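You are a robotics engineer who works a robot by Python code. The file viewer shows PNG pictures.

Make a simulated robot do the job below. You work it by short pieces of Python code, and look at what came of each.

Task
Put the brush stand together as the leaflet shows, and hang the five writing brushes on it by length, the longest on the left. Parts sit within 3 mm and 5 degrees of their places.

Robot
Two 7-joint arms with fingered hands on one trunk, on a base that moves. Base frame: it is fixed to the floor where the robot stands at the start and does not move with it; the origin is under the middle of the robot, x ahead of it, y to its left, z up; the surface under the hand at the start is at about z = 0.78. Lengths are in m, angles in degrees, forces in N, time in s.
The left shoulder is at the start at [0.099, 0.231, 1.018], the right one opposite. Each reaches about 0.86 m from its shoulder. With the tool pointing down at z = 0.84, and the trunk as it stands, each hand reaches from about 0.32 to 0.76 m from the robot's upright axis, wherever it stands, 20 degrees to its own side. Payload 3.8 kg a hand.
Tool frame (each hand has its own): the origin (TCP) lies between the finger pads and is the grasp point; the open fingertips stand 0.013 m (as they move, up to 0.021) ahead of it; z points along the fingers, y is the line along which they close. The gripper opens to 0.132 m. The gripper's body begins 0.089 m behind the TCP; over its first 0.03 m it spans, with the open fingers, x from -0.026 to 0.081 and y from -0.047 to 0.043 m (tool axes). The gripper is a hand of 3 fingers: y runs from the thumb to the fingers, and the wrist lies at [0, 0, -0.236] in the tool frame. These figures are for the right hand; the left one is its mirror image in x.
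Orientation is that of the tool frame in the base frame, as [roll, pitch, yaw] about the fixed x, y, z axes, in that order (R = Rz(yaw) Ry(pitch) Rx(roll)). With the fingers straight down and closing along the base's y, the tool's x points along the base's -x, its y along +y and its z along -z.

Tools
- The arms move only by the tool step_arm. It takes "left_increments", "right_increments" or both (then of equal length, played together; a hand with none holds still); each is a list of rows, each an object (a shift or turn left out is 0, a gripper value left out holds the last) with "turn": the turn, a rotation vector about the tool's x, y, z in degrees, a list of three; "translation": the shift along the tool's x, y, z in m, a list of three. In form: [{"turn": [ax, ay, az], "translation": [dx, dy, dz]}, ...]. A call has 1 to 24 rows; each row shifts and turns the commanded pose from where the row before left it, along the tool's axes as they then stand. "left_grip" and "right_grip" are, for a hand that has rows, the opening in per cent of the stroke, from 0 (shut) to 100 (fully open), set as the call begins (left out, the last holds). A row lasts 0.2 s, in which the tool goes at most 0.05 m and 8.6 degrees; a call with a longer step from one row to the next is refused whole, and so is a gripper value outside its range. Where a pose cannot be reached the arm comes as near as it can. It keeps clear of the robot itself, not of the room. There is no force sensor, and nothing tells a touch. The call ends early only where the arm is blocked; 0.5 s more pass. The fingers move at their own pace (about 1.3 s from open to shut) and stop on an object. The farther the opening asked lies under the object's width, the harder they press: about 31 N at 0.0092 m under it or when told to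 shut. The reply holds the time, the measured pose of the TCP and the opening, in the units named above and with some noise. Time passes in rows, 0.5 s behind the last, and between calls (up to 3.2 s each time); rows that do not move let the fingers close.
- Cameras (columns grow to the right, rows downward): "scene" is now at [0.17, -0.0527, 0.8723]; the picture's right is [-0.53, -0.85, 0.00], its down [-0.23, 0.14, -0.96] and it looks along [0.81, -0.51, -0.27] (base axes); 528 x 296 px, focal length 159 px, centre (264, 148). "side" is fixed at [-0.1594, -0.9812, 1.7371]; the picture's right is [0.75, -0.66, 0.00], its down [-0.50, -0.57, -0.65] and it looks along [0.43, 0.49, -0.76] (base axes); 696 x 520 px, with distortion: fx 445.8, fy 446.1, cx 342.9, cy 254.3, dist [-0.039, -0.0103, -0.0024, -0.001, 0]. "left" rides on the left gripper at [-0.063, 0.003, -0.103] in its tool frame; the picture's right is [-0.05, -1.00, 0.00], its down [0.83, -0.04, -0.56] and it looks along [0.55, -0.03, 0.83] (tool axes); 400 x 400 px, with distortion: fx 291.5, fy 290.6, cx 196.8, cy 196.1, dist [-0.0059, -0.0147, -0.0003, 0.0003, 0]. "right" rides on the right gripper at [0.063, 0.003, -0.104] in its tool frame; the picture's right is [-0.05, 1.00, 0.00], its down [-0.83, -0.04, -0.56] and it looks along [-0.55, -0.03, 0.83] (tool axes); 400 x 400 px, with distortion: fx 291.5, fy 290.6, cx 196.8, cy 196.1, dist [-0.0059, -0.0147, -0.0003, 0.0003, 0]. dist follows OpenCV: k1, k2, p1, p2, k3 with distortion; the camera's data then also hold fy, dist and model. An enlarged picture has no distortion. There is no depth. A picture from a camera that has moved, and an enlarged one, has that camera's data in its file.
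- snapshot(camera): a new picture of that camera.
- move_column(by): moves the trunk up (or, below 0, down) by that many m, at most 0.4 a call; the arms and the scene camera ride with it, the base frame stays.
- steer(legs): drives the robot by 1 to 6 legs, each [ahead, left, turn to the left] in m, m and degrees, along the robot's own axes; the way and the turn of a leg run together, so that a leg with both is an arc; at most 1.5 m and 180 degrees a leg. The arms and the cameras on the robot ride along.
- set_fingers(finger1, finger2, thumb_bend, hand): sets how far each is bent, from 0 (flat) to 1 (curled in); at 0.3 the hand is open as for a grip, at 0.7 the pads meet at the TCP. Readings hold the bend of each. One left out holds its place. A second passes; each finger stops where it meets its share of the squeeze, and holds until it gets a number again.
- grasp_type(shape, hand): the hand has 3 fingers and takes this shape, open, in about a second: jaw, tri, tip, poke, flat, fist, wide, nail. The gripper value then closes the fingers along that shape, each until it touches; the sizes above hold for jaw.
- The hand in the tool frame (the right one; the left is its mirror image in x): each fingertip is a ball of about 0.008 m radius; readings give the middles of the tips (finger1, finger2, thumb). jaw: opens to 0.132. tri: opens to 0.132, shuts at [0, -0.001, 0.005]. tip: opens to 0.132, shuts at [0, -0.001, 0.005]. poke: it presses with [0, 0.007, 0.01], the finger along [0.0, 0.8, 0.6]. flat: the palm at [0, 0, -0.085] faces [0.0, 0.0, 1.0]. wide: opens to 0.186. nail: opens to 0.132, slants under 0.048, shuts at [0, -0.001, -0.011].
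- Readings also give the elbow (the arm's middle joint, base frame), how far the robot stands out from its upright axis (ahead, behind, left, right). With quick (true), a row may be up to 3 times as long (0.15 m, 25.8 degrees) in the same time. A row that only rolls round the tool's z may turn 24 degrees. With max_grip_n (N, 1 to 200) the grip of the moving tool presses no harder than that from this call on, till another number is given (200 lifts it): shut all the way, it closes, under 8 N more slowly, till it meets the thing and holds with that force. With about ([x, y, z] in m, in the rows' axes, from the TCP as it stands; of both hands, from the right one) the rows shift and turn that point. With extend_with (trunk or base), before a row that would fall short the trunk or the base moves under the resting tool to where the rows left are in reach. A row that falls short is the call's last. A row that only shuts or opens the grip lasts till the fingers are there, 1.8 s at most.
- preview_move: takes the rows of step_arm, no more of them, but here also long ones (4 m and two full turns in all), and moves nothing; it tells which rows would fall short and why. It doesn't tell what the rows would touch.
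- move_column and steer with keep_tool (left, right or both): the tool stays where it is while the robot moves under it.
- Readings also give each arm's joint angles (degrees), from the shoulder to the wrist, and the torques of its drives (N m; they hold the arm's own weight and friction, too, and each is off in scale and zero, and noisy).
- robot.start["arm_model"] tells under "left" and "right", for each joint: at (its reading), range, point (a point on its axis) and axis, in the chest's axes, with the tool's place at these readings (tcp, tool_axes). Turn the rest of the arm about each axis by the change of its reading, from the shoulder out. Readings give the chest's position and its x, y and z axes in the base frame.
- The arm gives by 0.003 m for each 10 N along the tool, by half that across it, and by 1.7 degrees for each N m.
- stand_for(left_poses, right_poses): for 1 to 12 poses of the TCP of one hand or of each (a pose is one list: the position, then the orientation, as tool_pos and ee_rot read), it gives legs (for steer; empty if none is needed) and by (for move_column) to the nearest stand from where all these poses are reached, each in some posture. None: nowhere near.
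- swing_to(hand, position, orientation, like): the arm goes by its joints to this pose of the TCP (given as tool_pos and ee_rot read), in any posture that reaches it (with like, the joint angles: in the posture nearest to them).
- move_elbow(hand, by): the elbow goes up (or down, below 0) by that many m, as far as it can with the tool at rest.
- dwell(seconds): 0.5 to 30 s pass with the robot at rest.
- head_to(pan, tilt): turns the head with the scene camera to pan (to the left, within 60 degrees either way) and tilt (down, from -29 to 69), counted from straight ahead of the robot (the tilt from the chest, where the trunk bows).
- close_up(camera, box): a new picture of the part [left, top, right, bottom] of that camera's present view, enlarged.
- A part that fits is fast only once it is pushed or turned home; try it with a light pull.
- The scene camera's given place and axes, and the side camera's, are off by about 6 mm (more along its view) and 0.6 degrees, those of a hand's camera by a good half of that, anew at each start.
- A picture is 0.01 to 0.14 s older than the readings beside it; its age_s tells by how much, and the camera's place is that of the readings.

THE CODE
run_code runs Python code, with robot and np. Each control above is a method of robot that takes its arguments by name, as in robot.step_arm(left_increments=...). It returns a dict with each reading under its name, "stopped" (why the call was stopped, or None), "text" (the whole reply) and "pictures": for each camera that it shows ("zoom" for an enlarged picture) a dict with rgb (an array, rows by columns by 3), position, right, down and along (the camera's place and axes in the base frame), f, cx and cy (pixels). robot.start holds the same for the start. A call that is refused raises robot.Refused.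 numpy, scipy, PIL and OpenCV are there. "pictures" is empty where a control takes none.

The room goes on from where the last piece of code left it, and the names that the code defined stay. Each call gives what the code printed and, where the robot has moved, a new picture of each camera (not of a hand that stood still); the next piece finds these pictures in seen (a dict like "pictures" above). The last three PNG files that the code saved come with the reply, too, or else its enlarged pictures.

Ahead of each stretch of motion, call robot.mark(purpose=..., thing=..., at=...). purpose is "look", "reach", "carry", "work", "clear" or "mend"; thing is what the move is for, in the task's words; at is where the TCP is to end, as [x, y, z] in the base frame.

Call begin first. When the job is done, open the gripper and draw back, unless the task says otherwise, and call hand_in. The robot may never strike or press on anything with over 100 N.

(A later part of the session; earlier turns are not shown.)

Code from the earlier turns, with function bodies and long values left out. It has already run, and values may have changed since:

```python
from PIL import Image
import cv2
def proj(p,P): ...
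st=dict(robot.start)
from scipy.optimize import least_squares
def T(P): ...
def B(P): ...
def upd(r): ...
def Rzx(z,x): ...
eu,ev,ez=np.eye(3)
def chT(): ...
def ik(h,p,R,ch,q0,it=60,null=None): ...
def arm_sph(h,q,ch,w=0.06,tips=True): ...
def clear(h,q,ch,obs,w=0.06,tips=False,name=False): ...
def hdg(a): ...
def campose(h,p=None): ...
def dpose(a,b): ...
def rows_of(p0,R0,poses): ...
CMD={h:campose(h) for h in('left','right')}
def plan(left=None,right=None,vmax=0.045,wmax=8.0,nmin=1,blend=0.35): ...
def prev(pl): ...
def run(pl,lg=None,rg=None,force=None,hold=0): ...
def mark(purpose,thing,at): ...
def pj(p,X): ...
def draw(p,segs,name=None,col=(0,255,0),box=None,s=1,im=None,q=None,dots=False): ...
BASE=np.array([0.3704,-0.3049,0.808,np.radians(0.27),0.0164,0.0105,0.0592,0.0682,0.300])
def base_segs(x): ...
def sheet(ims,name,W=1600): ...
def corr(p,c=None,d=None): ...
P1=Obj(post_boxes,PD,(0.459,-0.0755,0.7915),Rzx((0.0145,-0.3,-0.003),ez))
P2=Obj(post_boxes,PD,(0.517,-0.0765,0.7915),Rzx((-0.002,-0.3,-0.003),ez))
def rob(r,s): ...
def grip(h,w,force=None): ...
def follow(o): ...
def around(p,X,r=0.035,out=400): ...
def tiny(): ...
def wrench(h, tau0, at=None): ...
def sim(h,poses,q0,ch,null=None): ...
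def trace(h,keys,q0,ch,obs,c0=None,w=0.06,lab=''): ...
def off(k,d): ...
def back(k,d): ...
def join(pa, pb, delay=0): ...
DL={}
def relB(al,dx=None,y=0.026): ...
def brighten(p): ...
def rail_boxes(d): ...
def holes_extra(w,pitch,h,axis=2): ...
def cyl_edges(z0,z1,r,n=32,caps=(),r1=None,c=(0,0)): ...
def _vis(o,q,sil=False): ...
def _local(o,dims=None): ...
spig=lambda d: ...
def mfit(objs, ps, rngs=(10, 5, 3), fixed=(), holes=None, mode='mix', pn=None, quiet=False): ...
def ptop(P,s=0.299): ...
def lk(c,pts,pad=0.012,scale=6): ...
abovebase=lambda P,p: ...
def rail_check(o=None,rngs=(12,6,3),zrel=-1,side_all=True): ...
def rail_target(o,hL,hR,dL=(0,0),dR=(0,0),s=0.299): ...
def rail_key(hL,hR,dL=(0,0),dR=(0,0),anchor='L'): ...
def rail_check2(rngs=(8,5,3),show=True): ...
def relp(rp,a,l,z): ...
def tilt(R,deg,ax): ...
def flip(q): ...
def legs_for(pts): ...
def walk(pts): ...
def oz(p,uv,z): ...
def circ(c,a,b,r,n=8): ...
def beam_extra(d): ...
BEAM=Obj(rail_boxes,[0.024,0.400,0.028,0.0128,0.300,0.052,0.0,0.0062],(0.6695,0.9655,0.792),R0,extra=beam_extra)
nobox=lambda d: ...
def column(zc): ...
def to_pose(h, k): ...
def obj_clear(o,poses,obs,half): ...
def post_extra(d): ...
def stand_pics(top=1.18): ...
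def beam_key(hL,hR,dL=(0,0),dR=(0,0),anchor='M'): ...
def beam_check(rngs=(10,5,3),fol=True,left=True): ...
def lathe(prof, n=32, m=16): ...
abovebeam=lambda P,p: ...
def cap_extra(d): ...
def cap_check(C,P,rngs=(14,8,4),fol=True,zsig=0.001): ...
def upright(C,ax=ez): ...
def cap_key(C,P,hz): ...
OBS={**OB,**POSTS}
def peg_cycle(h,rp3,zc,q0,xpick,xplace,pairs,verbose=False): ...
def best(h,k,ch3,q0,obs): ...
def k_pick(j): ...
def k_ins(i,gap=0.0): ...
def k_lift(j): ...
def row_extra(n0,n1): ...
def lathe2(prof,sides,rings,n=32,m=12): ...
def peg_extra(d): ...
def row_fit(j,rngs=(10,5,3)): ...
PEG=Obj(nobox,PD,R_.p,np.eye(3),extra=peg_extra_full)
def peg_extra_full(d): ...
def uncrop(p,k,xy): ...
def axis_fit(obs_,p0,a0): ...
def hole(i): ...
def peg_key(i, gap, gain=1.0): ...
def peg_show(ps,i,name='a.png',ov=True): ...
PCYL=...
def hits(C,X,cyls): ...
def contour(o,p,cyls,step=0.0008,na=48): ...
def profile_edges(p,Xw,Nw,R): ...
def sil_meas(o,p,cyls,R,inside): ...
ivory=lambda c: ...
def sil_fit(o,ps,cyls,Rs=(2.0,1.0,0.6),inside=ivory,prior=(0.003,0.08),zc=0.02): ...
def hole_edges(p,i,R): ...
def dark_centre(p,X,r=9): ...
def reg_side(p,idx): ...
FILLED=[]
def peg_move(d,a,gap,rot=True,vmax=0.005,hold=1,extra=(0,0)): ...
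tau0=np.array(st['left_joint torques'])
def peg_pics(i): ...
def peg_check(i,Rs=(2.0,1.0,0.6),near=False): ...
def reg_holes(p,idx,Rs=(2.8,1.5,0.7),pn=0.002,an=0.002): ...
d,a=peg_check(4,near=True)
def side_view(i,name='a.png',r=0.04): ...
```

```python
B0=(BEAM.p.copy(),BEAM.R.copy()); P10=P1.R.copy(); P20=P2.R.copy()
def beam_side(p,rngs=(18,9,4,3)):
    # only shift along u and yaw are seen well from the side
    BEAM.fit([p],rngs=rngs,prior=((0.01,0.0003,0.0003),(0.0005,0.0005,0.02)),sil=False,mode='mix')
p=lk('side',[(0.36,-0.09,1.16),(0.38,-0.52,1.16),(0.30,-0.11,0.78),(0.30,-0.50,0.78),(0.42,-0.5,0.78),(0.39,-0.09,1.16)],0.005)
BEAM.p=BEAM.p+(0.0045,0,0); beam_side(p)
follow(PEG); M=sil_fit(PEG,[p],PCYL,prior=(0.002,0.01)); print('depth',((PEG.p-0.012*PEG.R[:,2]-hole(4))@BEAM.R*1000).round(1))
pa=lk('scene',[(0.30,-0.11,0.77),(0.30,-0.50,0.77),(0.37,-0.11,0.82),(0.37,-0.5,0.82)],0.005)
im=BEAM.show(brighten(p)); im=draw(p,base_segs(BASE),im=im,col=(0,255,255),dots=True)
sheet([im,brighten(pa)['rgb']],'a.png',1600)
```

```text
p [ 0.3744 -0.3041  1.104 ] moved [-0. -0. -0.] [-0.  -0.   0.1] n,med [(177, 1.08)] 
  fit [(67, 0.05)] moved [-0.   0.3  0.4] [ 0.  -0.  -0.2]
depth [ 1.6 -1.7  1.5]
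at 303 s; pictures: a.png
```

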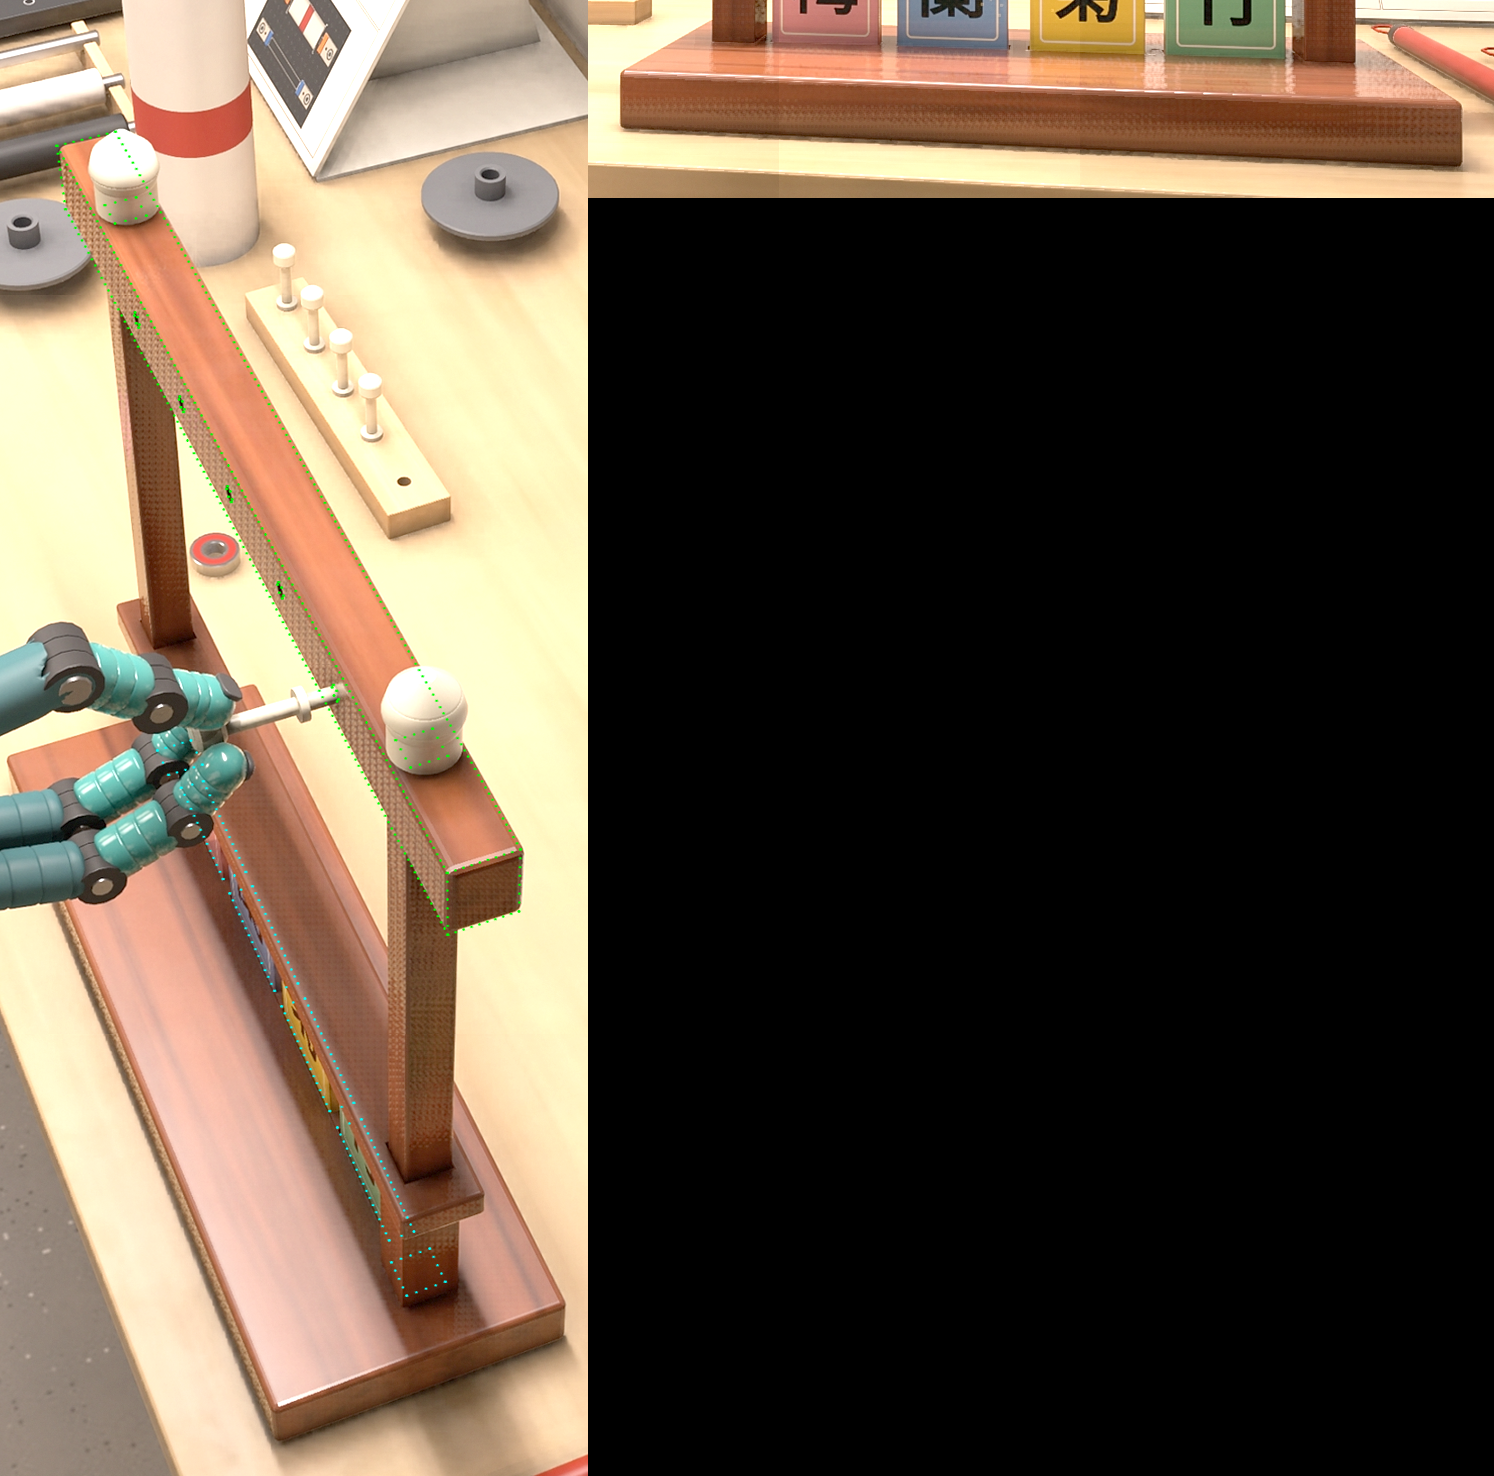

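```python
BEAM.p,BEAM.R=B0[0].copy(),B0[1].copy()
ch=chT(); qR=np.array(st['right_joint angles']); qL=np.array(st['left_joint angles']); CMD['right']=campose('right'); print(CMD['right'],qR)
def k_hold(vg,ph=25): return (np.array([0.3702,vg,1.1035])-hdg(ph)*0.0045,Rzx(hdg(ph),hdg(ph-90)))
def arms_gap(qa,qb,ch,wa=0.01,wb=0.05):
    Sa=arm_sph('left',qa,ch,wa,True); Sb=arm_sph('right',qb,ch,wb,True); return (np.linalg.norm(Sa[:,None,:3]-Sb[None,:,:3],axis=2)-Sa[:,3:4]-Sb[None,:,3]).min()
for ph in(20,30,40):
    k=k_hold(-0.488,ph); q=trace('right',[back(k,0.05),k],qR,ch,OBS,w=0.05,lab=str(ph)); print('   gap to left',arms_gap(qL,q,ch))
    for i in(3,2,1,0):
        k2=k_hold(hole(i)[1]-0.06,ph); qq=trace('right',[back(k,0.05),back(k2,0.05),k2],q,ch,OBS,k,w=0.05,lab='   hole %d'%i); ql,e=ik('left',*k_ins(i),ch,qL); print('      gap to left',arms_gap(ql,qq,ch))
k=k_hold(-0.488,30); prev(plan(right=[back(k,0.05),k]))
tiny()
```

```text
(array([ 0.307 , -0.7228,  1.0253]), array([[-0.2443,  0.3335,  0.9105],
       [ 0.7109,  0.7002, -0.0658],
       [-0.6595,  0.6312, -0.4081]])) [ 60.5 113.9 -19.7 120.7  53.5 -45.5  22.7]
20 right 21 rows q [ 101   81  -50  119   21  -45 -104] elb [-0.01 -0.82  1.05] min clear 37 stand_beam @20 end 37 margin 11 jump 8 err 0.0
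   gap to left 0.04701674990906557
   hole 3 right 6 rows q [ 106   69  -53  118   17  -56 -106] elb [ 0.04 -0.77  1.03] min clear 26 postR @5 end 26 margin 14 jump 7 err 0.0
      gap to left 0.02795280570906682
   hole 2 right 7 rows q [ 109   60  -55  115   15  -62 -106] elb [ 0.07 -0.73  1.03] min clear 26 caps @6 end 26 margin 14 jump 8 err 0.0
      gap to left 0.027922682160808874
   hole 1 right 8 rows q [ 113   51  -57  111   12  -67 -105] elb [ 0.09 -0.68  1.03] min clear 26 caps @7 end 26 margin 14 jump 8 err 0.0
      gap to left 0.027945460841291698
   hole 0 right 9 rows q [ 116   42  -60  105    9  -69 -105] elb [ 0.11 -0.63  1.03] min clear 26 caps @8 end 26 margin 14 jump 8 err 0.0
      gap to left 0.027924743029779476
30 right 21 rows q [ 102   87  -55  115   26  -26 -107] elb [-0.03 -0.83  1.06] min clear 35 stand_beam @20 end 35 margin 12 jump 11 err 0.0
   gap to left 0.06047182414567643
   hole 3 right 6 rows q [ 106   75  -55  115   23  -38 -107] elb [ 0.02 -0.79  1.04] min clear 20 postR @5 end 20 margin 19 jump 7 err 0.0
      gap to left 0.042369503809508956
   hole 2 right 7 rows q [ 109   66  -56  114   20  -45 -107] elb [ 0.05 -0.75  1.04] min clear 21 caps @6 end 21 margin 19 jump 8 err 0.0
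      gap to left 0.042335912604709286
   hole 1 right 8 rows q [ 112   57  -58  110   17  -50 -107] elb [ 0.08 -0.71  1.03] min clear 21 caps @7 end 21 margin 19 jump 8 err 0.0
      gap to left 0.0423605292091978
   hole 0 right 9 rows q [ 115   48  -59  106   14  -54 -106] elb [ 0.1  -0.66  1.03] min clear 21 caps @8 end 21 margin 19 jump 8 err 0.0
      gap to left 0.04233757079493616
40 right 21 rows q [120  91 -79 108   8  -5 -84] elb [-0.05 -0.83  1.1 ] min clear 35 stand_beam @20 end 35 margin 14 jump 16 err 0.0
   gap to left 0.06034159222439379
   hole 3 right 6 rows q [124  82 -81 110  10 -16 -86] elb [-0.  -0.8  1.1] min clear 12 postR @5 end 12 margin 26 jump 6 err 0.0
      gap to left 0.041939072810946935
   hole 2 right 7 rows q [126  74 -81 110  11 -23 -86] elb [ 0.03 -0.77  1.1 ] min clear 9 stand_beam @6 end 9 margin 24 jump 6 err 0.0
      gap to left 0.04190477193597634
   hole 1 right 8 rows q [128  66 -81 108  11 -29 -86] elb [ 0.05 -0.73  1.11] min clear 9 stand_beam @7 end 9 margin 24 jump 7 err 0.0
      gap to left 0.041929750821658014
   hole 0 right 9 rows q [129  58 -81 104  11 -34 -86] elb [ 0.08 -0.69  1.11] min clear 9 stand_beam @8 end 9 margin 24 jump 7 err 0.0
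      gap to left 0.04190640800934151
21 rows: every row is in reach
at 303 s; pictures: scene, side, z.png
```

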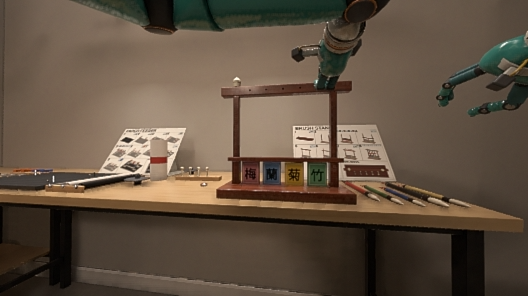

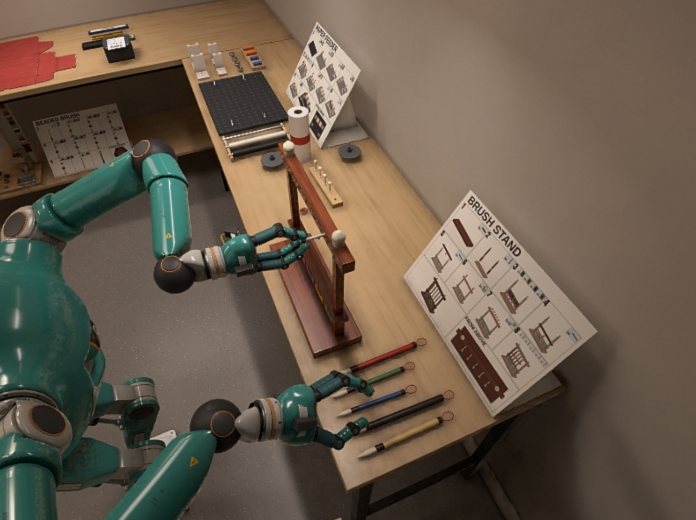

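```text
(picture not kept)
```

```python
kH=k_hold(-0.488,25)
mark('reach','top beam',kH[0])
pl=join(plan(right=[back(kH,0.09),back(kH,0.04)]),plan(left=[off(CMD['left'],-BEAM.R[:,0]*0.0048)],vmax=0.002))
Q,e=sim('right',pl['right'],qR,ch); print(min(clear('right',q,ch,OBS,0.05,True,True) for q in Q),min(arms_gap(qL,q,ch) for q in Q))
r=upd(robot.step_arm(left_increments=rows_of(*CMD['left'],pl['left'][:4]))); CMD['left']=pl['left'][3]
run({'right':pl['right']},rg=0.052,hold=1)
DL.pop('right',None)
pr=lk('right',[hole(4)+(x,y,z) for x in(-0.05,0.02) for y in(-0.11,0.11) for z in(-0.04,0.05)],0.003,scale=4)
p=side_view(4,'b.png')
im=draw(brighten(pr),[(a+(b-a)*t,a+(b-a)*(t+0.1)) for a,b in BEAM.segs()[:12] for t in np.arange(0,1,0.1)]+[s for i in range(5) for s in circ(hole(i),ev,ez,0.0031)],dots=True); im=P2.show(pr,im,col=(0,255,255))
sheet([im],'a.png',1200)
```

```text
(np.float64(0.02030294419490652), 'stand_beam') 0.060055083915106
right at [ 0.3306 -0.5056  1.1019] err [ 0.7  1.2 -1.6] [ 0.13  0.05 -0.19] w 0.0512 q [  91   89  -42  124   25  -37 -106] elb [-0.05  -0.847  1.049]
beam pushed back by 0.1 mm
at 308 s; pictures: scene, right, left, side, b.png, a.png
```

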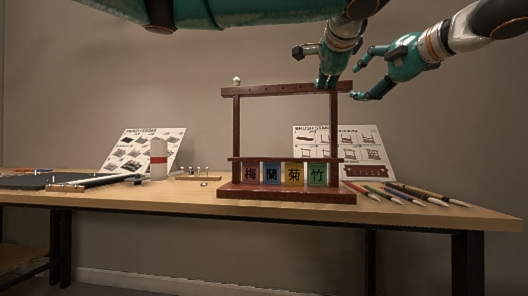

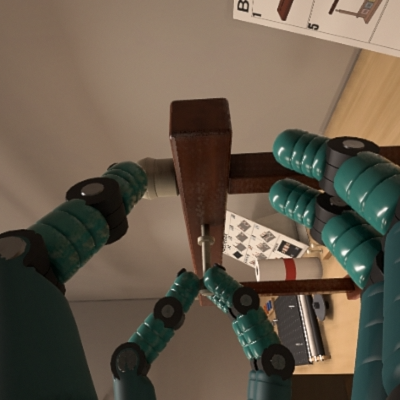

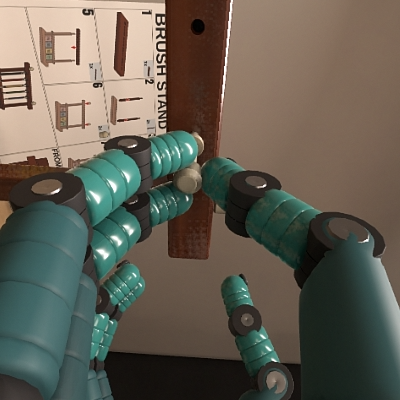

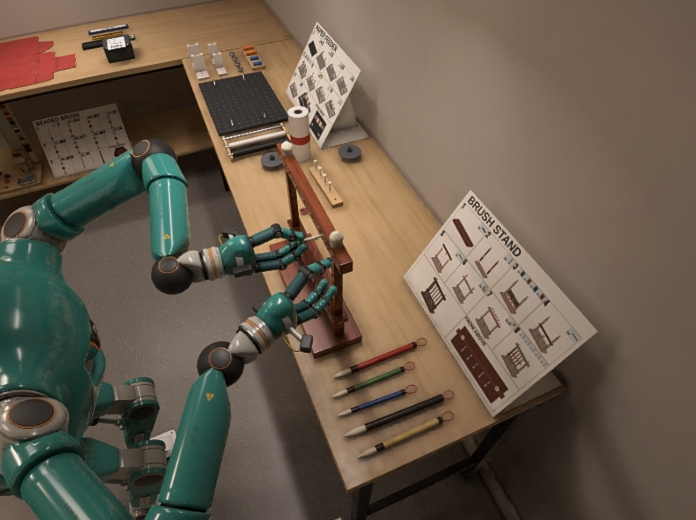

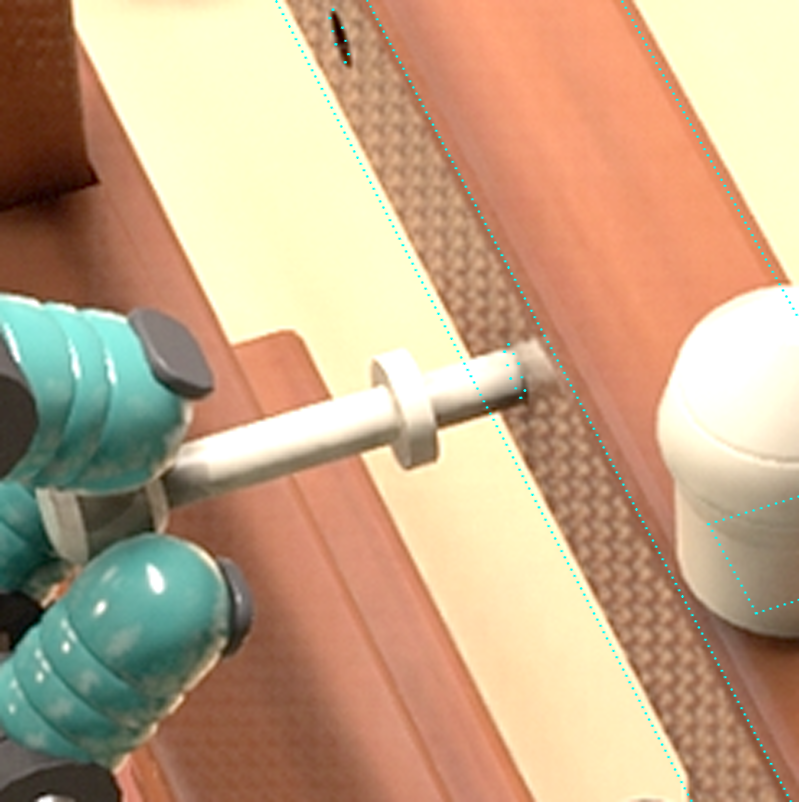

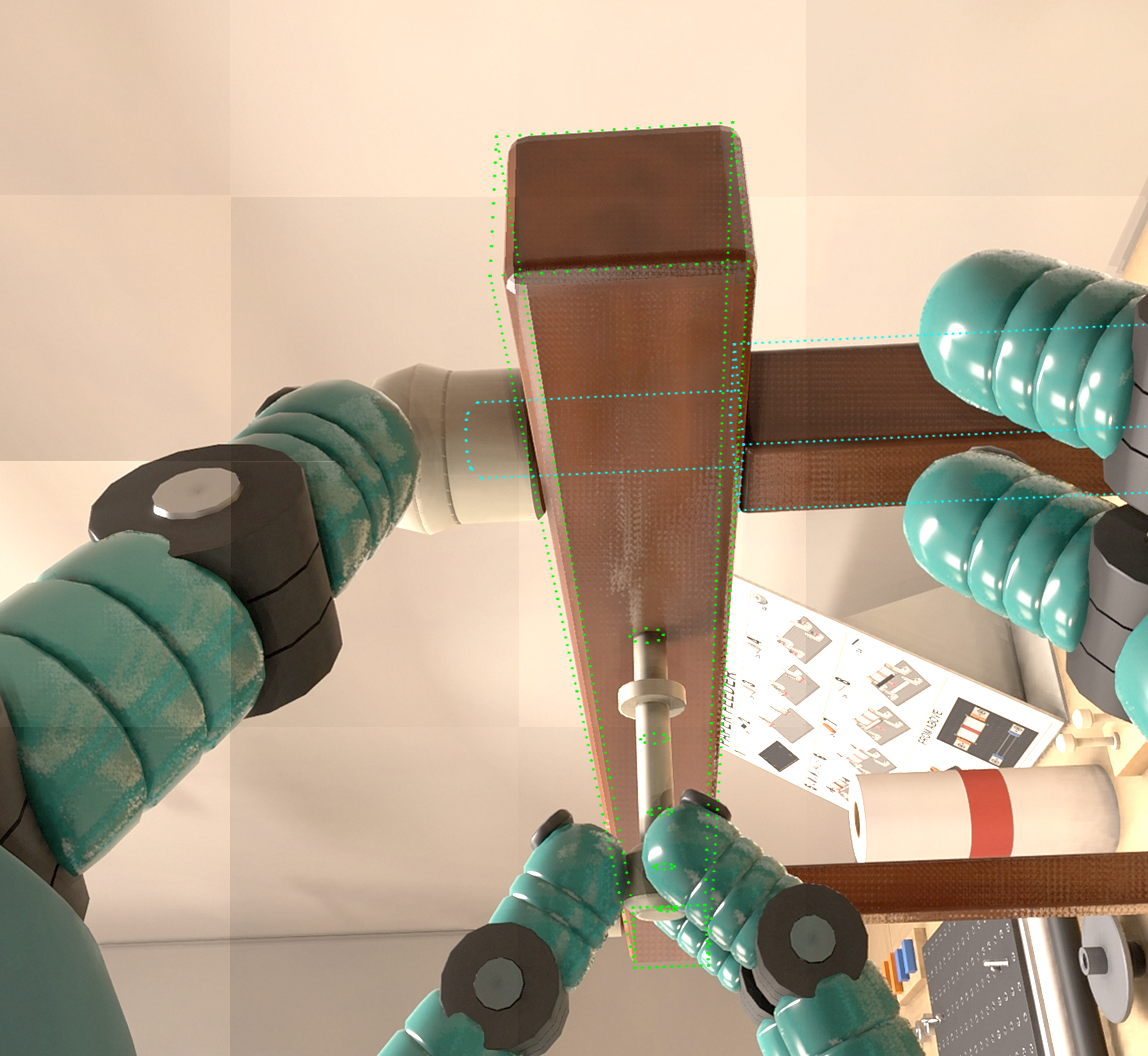

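```python
tauR=np.array(st['right_joint torques'])
k=off(kH,(-0.0003,-0.0005,0))
run(plan(right=[k],vmax=0.012),hold=1); print(wrench('right',tauR)); tauR=np.array(st['right_joint torques'])
p=side_view(4,'b.png',r=0.07)
pr=lk('right',[hole(4)+(x,y,z) for x in(-0.05,0.02) for y in(-0.11,0.05) for z in(-0.04,0.05)],0.003,scale=3)
sheet([brighten(pr)['rgb']],'a.png',1200)
```

```text
right at [ 0.3674 -0.4912  1.1026] err [ 1.6 -0.8 -0.9] [ 0.16  0.02 -0.2 ] w 0.0512 q [  95   82  -45  117   25  -37 -110] elb [-0.019 -0.826  1.033]
(array([-0.2, -1.7, -1.9]), array([ 0.21, -0.46,  0.12]))
beam pushed back by 0.0 mm
at 310 s; pictures: scene, right, side, b.png, a.png
```

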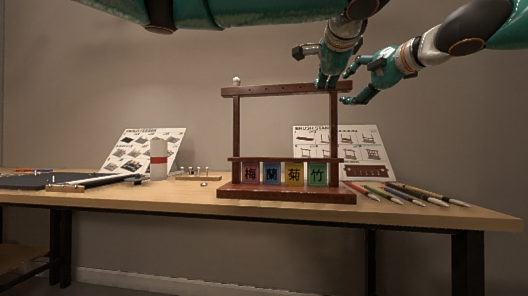

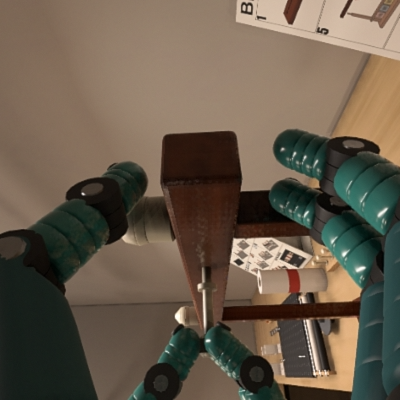

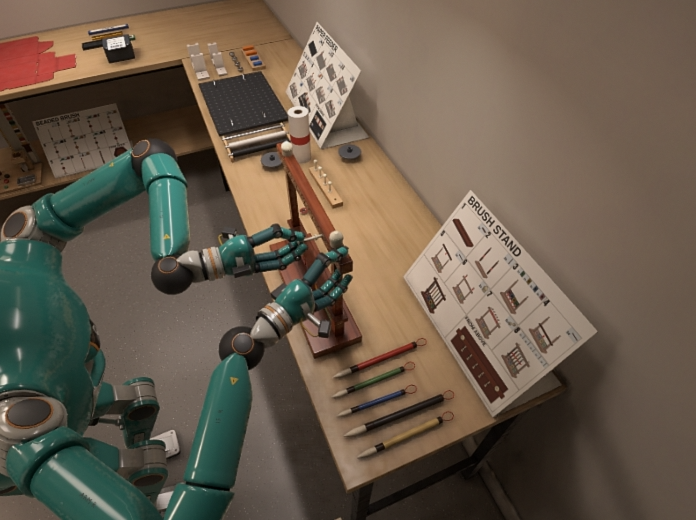

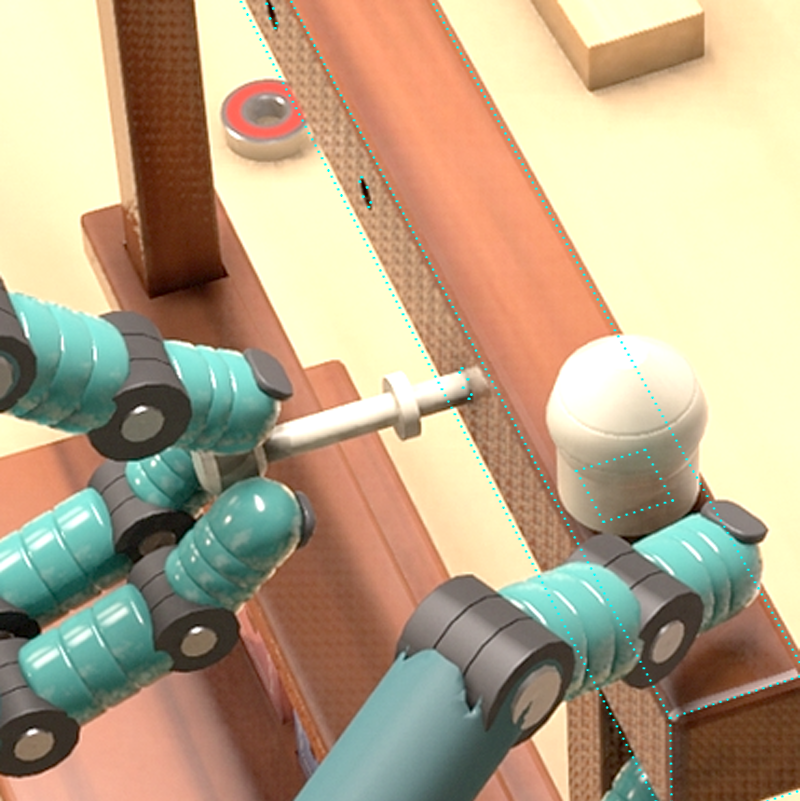

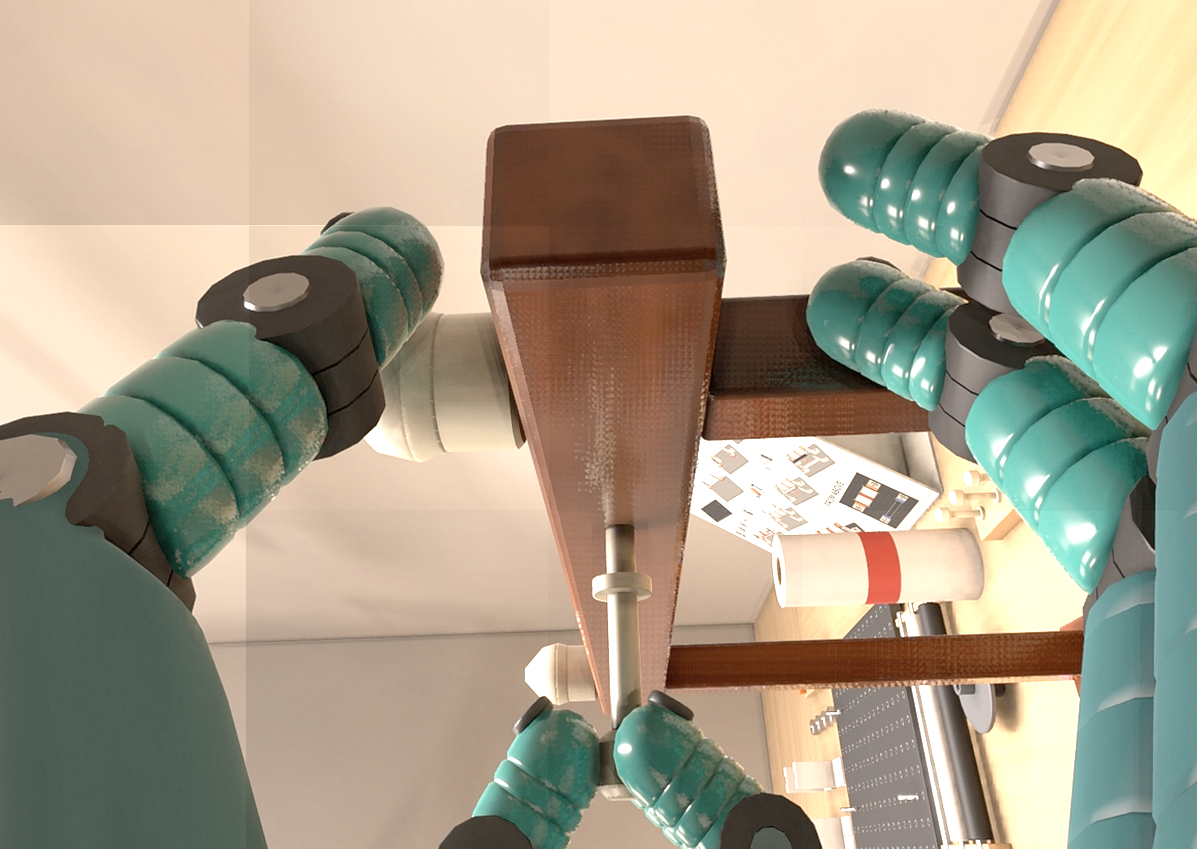

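```python
grip('right',0.0,200); print(wrench('right',tauR))
def depth_now(i,show=True):
    p=lk('side',[(0.36,-0.09,1.16),(0.38,-0.52,1.16),(0.30,-0.11,1.08),(0.30,-0.50,1.08)],0.005)
    b0=BEAM.p.copy(); BEAM.fit([p],rngs=(12,6,3),prior=((0.01,0.0003,0.0003),(0.0005,0.0005,0.02)),sil=False,mode='mix',quiet=True)
    follow(PEG); p0=PEG.p.copy(); sil_fit(PEG,[p],PCYL,Rs=(3,2,1,0.6),prior=(0.003,0.02)); d=(PEG.p-0.012*PEG.R[:,2]-hole(i))@BEAM.R
    print('depth %.1f'%(d[0]*1000),'beam',dpose((BEAM.p,BEAM.R),B0),'slip %.1f'%((p0-PEG.p)[0]*1000))
    k=around(p,hole(i)-(0.015,0,0),0.04,700); im=BEAM.show(brighten(p),col=(0,255,255),**k); l,t=max(int(k['box'][0]),0),max(int(k['box'][1]),0)
    for uv in pj(p,contour(PEG,p,PCYL)[0]@PEG.R.T+PEG.p): cv2.circle(im,tuple(int(v*16) for v in((uv-(l,t)+.5)*k['s']-.5)),12,(0,200,0),-1,cv2.LINE_AA,4)
    Image.fromarray(im).save('a.png'); return d[0]
depth_now(4)
tau0=np.array(st['left_joint torques']); tauR=np.array(st['right_joint torques'])
mark('work','peg',k_ins(4)[0])
run(plan(left=[off(CMD['left'],BEAM.R[:,0]*0.005)],vmax=0.002),hold=1); print(wrench('left',tau0),wrench('right',tauR),st['left_fingertips'])
depth_now(4)
```

```text
right at [ 0.3672 -0.4911  1.1024] err [ 1.4 -0.7 -1.1] [ 0.12  0.07 -0.23] w 0.0255 q [  95   82  -45  117   25  -37 -110] elb [-0.019 -0.824  1.035]
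   tips [[0.0115, 0.0158, 0.0051], [-0.0123, 0.0164, 0.0052], [0.0004, -0.0242, 0.0029]]
(array([ 0.8,  0.3, -0.2]), array([-0.07,  0.05,  0.05]))
  fit [(92, 0.06)] moved [-1.7 -0.1 -0.9] [ 0.   0.  -0.3]
depth -1.2 beam (array([ 0.1, -0.1, -0.1]), array([-0.  , -0.  ,  0.01])) slip 1.7
left at [ 0.3145 -0.4083  1.1082] err [-1.1  0.6 -0.9] [-0.05  0.24 -0.03] w 0.0061 q [142  34 -85 103  25 -97 -81] elb [ 0.089 -0.11   1.156]
(array([-2.5, -0.5,  0.6]), array([-0.01,  0.15,  0.19])) (array([ 0.5, -1.2, -0.6]), array([ 0.19, -0.18, -0.03])) [[-0.0117, 0.0066, 0.0045], [0.0122, 0.0084, 0.0047], [-0.0004, -0.0116, 0.0042]]
  fit [(97, 0.09)] moved [-0.6 -0.4  0.8] [ 0.  -0.6  0.3]
depth 1.9 beam (array([ 2.4, -0.2, -0.1]), array([ 0.  , -0.  ,  0.14])) slip 0.6
at 313 s; pictures: scene, right, left, side, a.png
```

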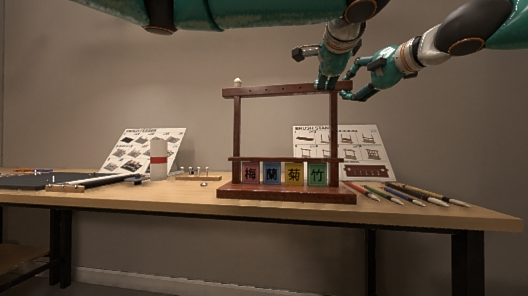

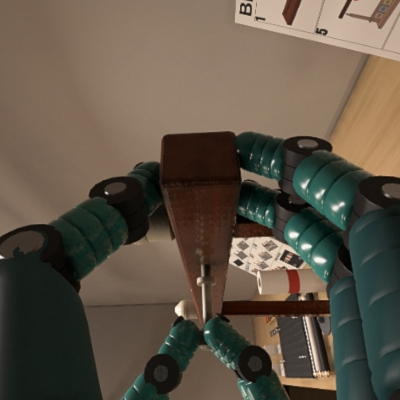

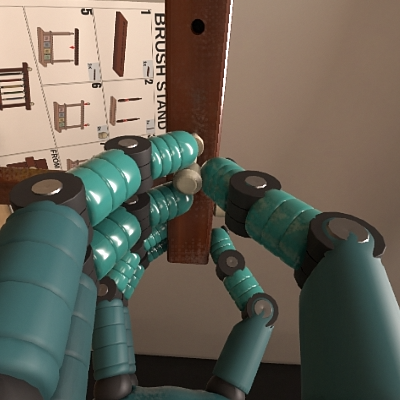

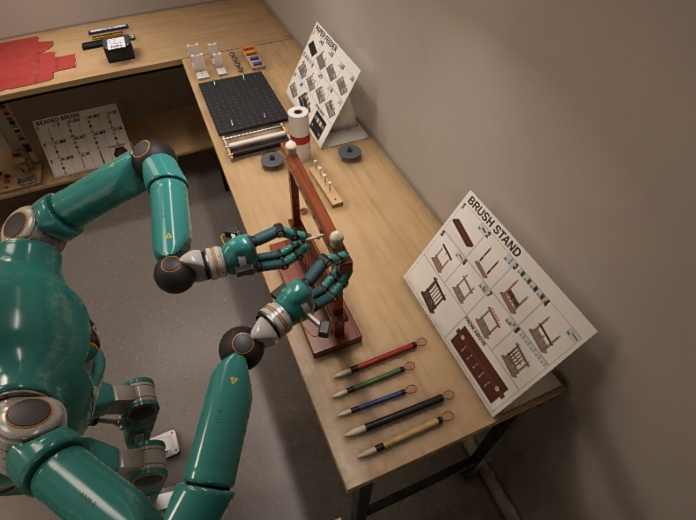

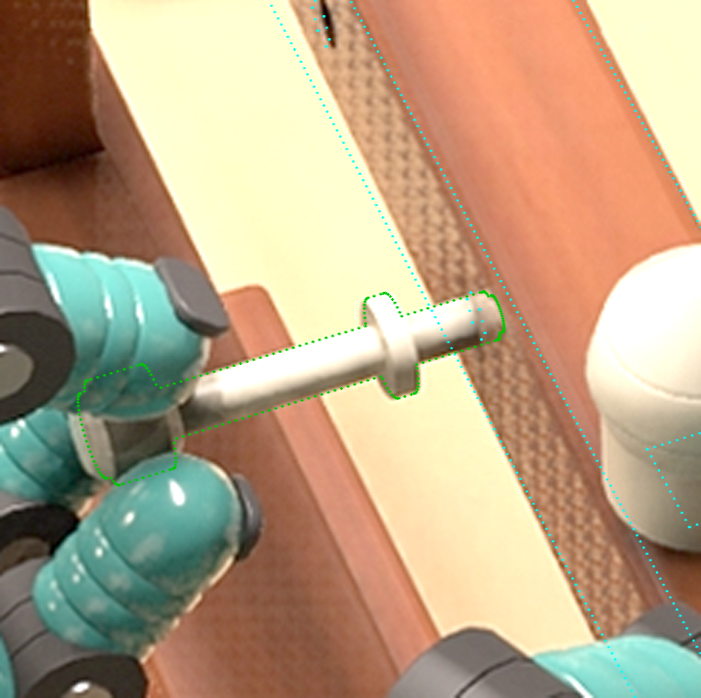

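```python
import inspect
print(wrench('left',tau0),wrench('right',tauR)); print(st['left_fingertips'],st['left_bend'],st['left_gripper_width'],st['right_fingertips'],st['right_gripper_width'])
depth_now(4)
print(CMD['left'][0],campose('left')[0],CMD['right'][0],campose('right')[0]); print(PCYL)
pl=robot.snapshot(camera='left')['pictures']['left']; pr=robot.snapshot(camera='right')['pictures']['right']; psd=robot.snapshot(camera='side')['pictures']['side']
sheet([cv2.resize(pl['rgb'],(700,700)),cv2.resize(pr['rgb'],(700,700))],'b.png',1450); Image.fromarray(cv2.resize(psd['rgb'],(1392,1040))).save('c.png')
```

```text
(array([-2.5, -0.5,  0.6]), array([-0.01,  0.15,  0.19])) (array([ 0.5, -1.2, -0.6]), array([ 0.19, -0.18, -0.03]))
[[-0.0117, 0.0066, 0.0045], [0.0122, 0.0084, 0.0047], [-0.0004, -0.0116, 0.0042]] [0.7, 0.7, 0.69] 0.0061 [[0.0115, 0.0158, 0.0051], [-0.0123, 0.0164, 0.0052], [0.0004, -0.0242, 0.0029]] 0.0254
  fit [(102, 0.08)] moved [-0.6 -0.3  0.8] [ 0.  -0.5  0.2]
depth 1.6 beam (array([ 3.7, -0.2, -0.2]), array([ 0.  , -0.  , -0.35])) slip 0.6
[ 0.3157 -0.4089  1.109 ] [ 0.3145 -0.4083  1.1082] [ 0.3658 -0.4904  1.1035] [ 0.3674 -0.4914  1.1016]
[(-0.012, -0.0112, 0.0022), (-0.0112, 0, 0.0029), (0, 0.002, 0.006), (0.002, 0.0294, 0.003), (0.0294, 0.0359, 0.0062), (0.0359, 0.0371, 0.005)]
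at 313 s; pictures: a.png, b.png, c.png
```

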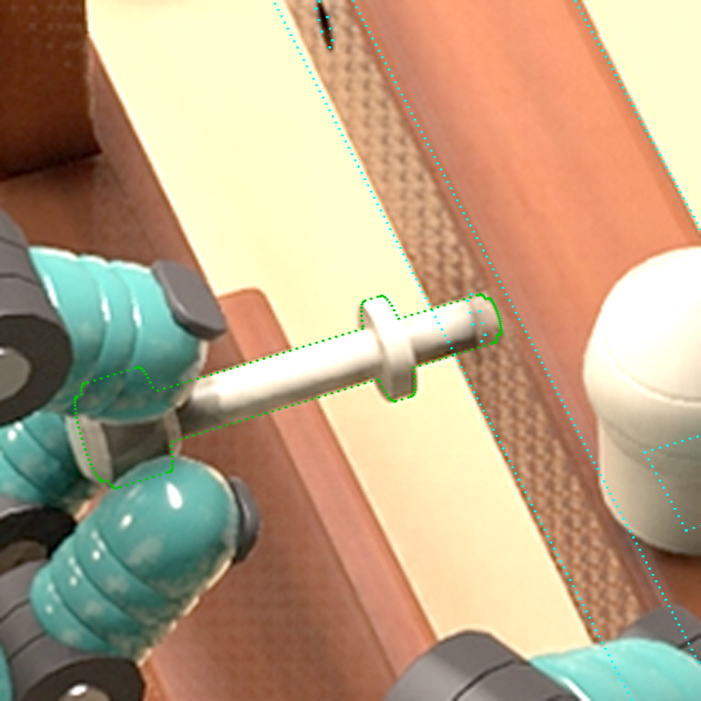

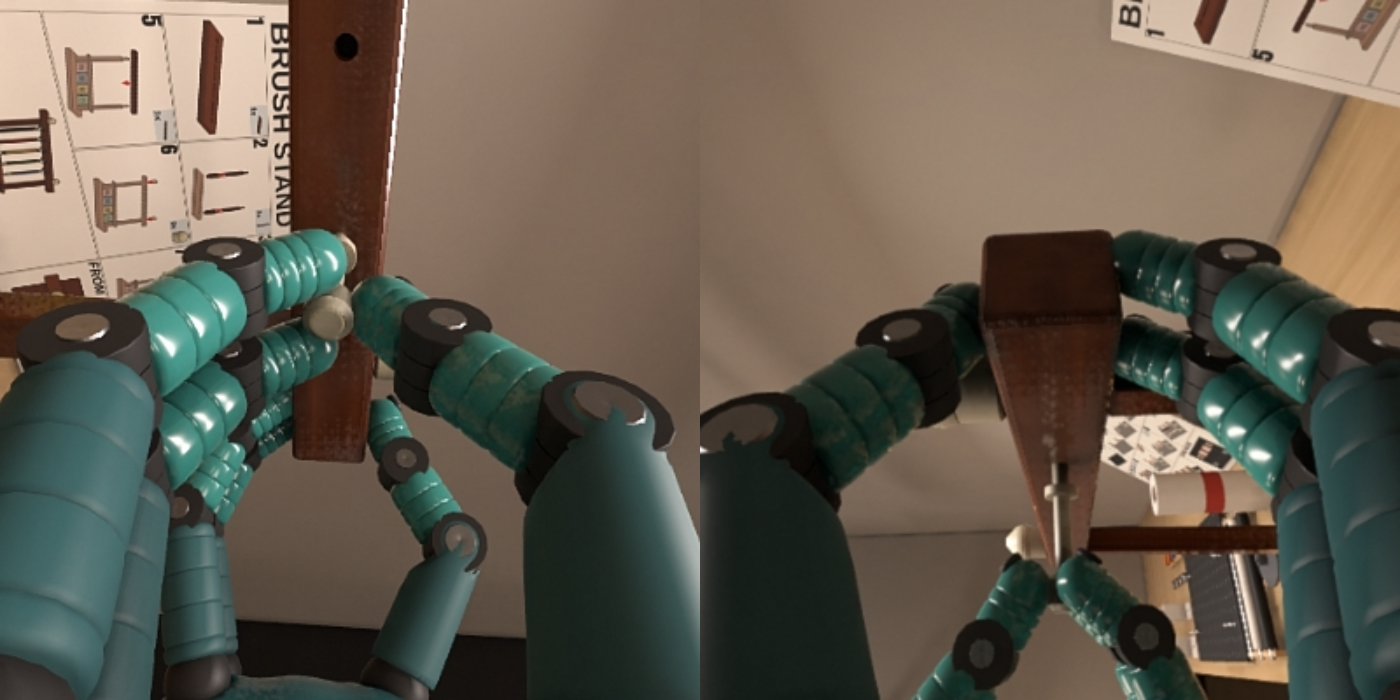

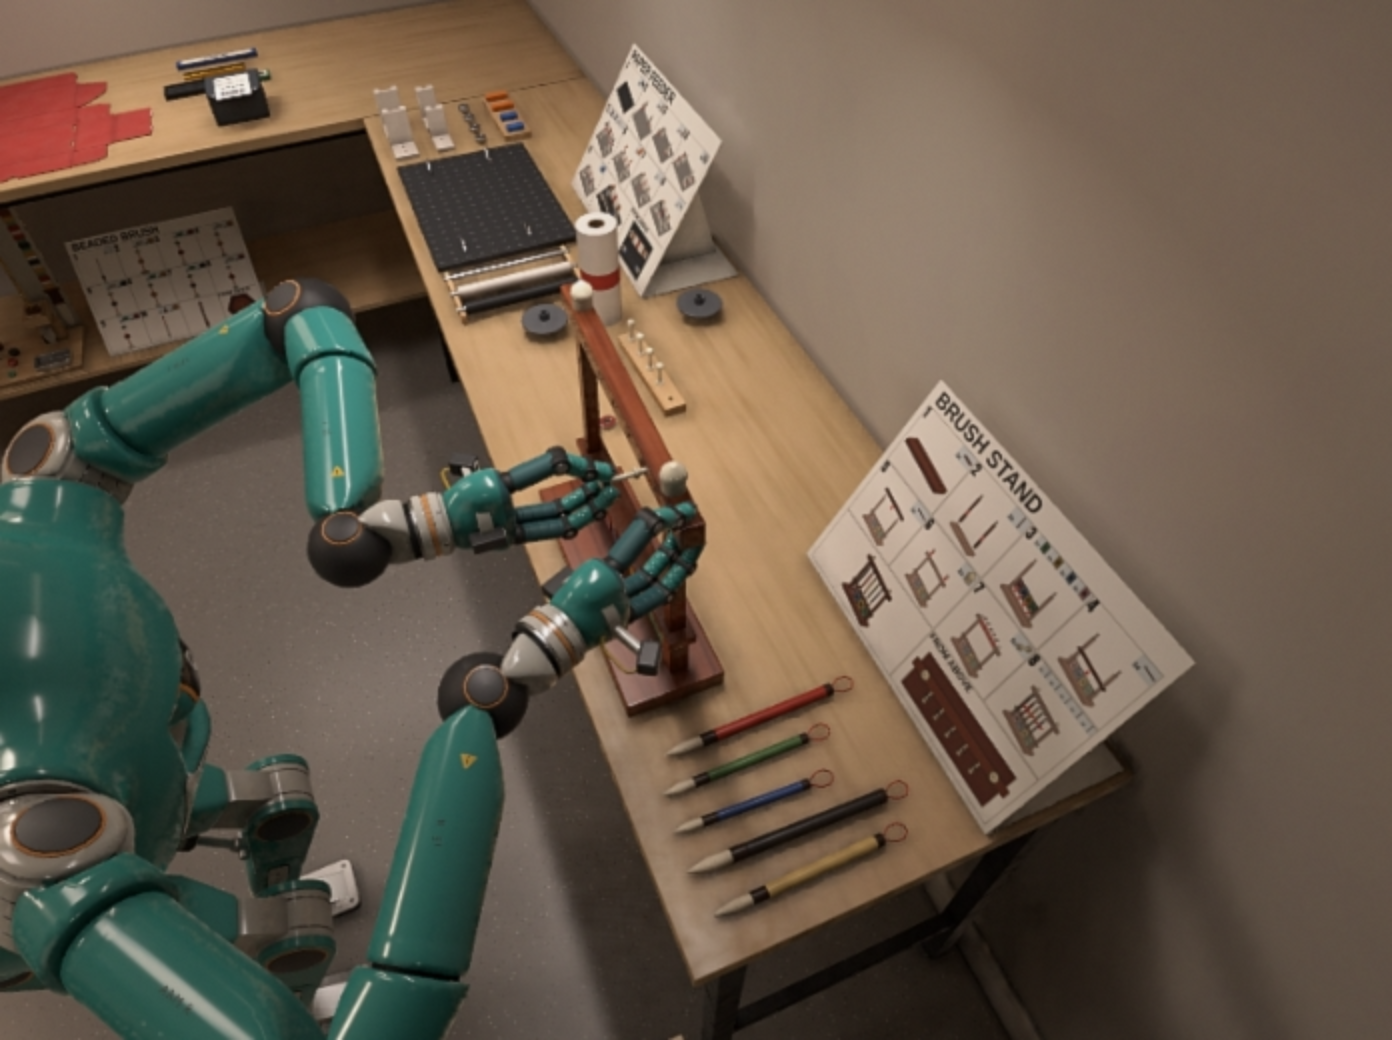

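```python
follow(PEG)
p=lk('right',[hole(4)+(x,y,z) for x in(-0.045,0.004) for y in(-0.01,0.01) for z in(-0.01,0.01)],0.002)
print(p['rgb'].shape)
k=around(p,hole(4)-(0.012,0,0),0.028,900)
im=draw(brighten(p),[],**k); Image.fromarray(im).save('a.png')
p2=lk('left',[hole(4)+(x,y,z) for x in(-0.045,0.004) for y in(-0.01,0.01) for z in(-0.01,0.01)],0.002)
k=around(p2,hole(4)-(0.012,0,0),0.028,900)
im=draw(brighten(p2),[],**k); Image.fromarray(im).save('b.png')
```

```text
(600, 276, 3)
at 313 s; pictures: a.png, b.png
```

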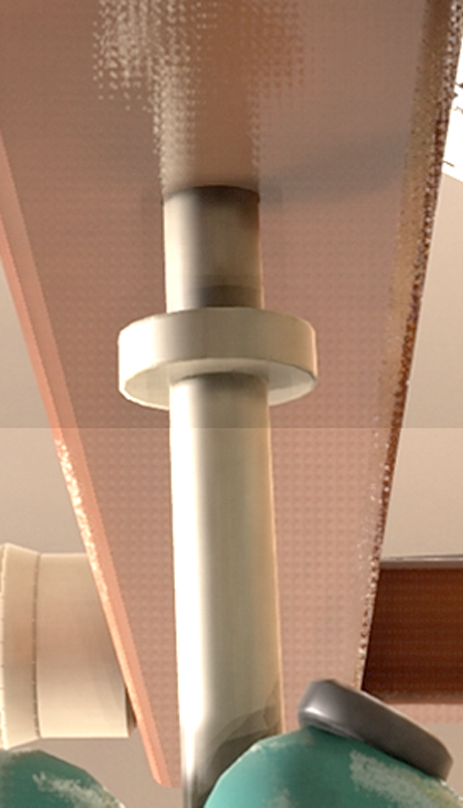

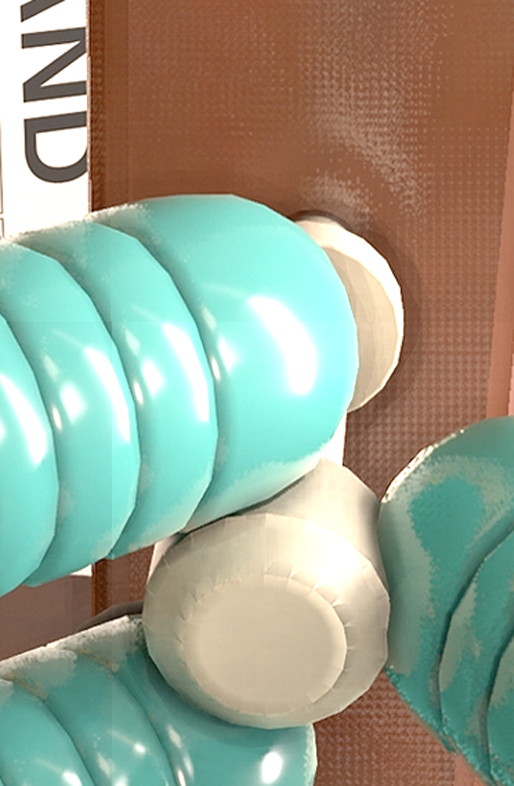

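```python
def rview(i,name='b.png'):
    p=lk('right',[hole(i)+(x,y,z) for x in(-0.03,0.006) for y in(-0.008,0.008) for z in(-0.012,0.012)],0.001)
    k=around(p,hole(i)-(0.010,0,0),0.022,700); im=draw(brighten(p),[],**k); Image.fromarray(im).save(name); return p
mark('work','peg',CMD['left'][0]+(0.004,0,0))
run(plan(left=off(CMD['left'],(0.004,0,0)),right=off(CMD['right'],(-0.003,0,0)),vmax=0.002),hold=1)
print(wrench('left',tau0),wrench('right',tauR)); depth_now(4); rview(4); tiny()
```

```text
left at [ 0.3178 -0.4084  1.1084] err [-1.9  0.5 -0.7] [-0.    0.2  -0.15] w 0.0057 q [142  34 -85 103  25 -96 -81] elb [ 0.093 -0.11   1.153]
right at [ 0.3651 -0.4916  1.1001] err [ 2.3 -1.2 -3.4] [ 0.14  0.43 -0.41] w 0.0254 q [  96   82  -45  117   26  -37 -110] elb [-0.014 -0.828  1.034]
(array([-4.7,  0.7,  0.1]), array([-0.06,  0.03, -0.06])) (array([ 2.1, -0.6, -1.5]), array([ 0.2 , -0.14, -0.26]))
  fit [(59, 0.05)] moved [-0.9  1.  -0. ] [ 0.  -0.6 -0.3]
depth 3.6 beam (array([ 4.8, -0.2, -0.1]), array([ 0.  , -0.  , -0.48])) slip 0.9
at 314 s; pictures: scene, side, a.png, b.png, z.png
```

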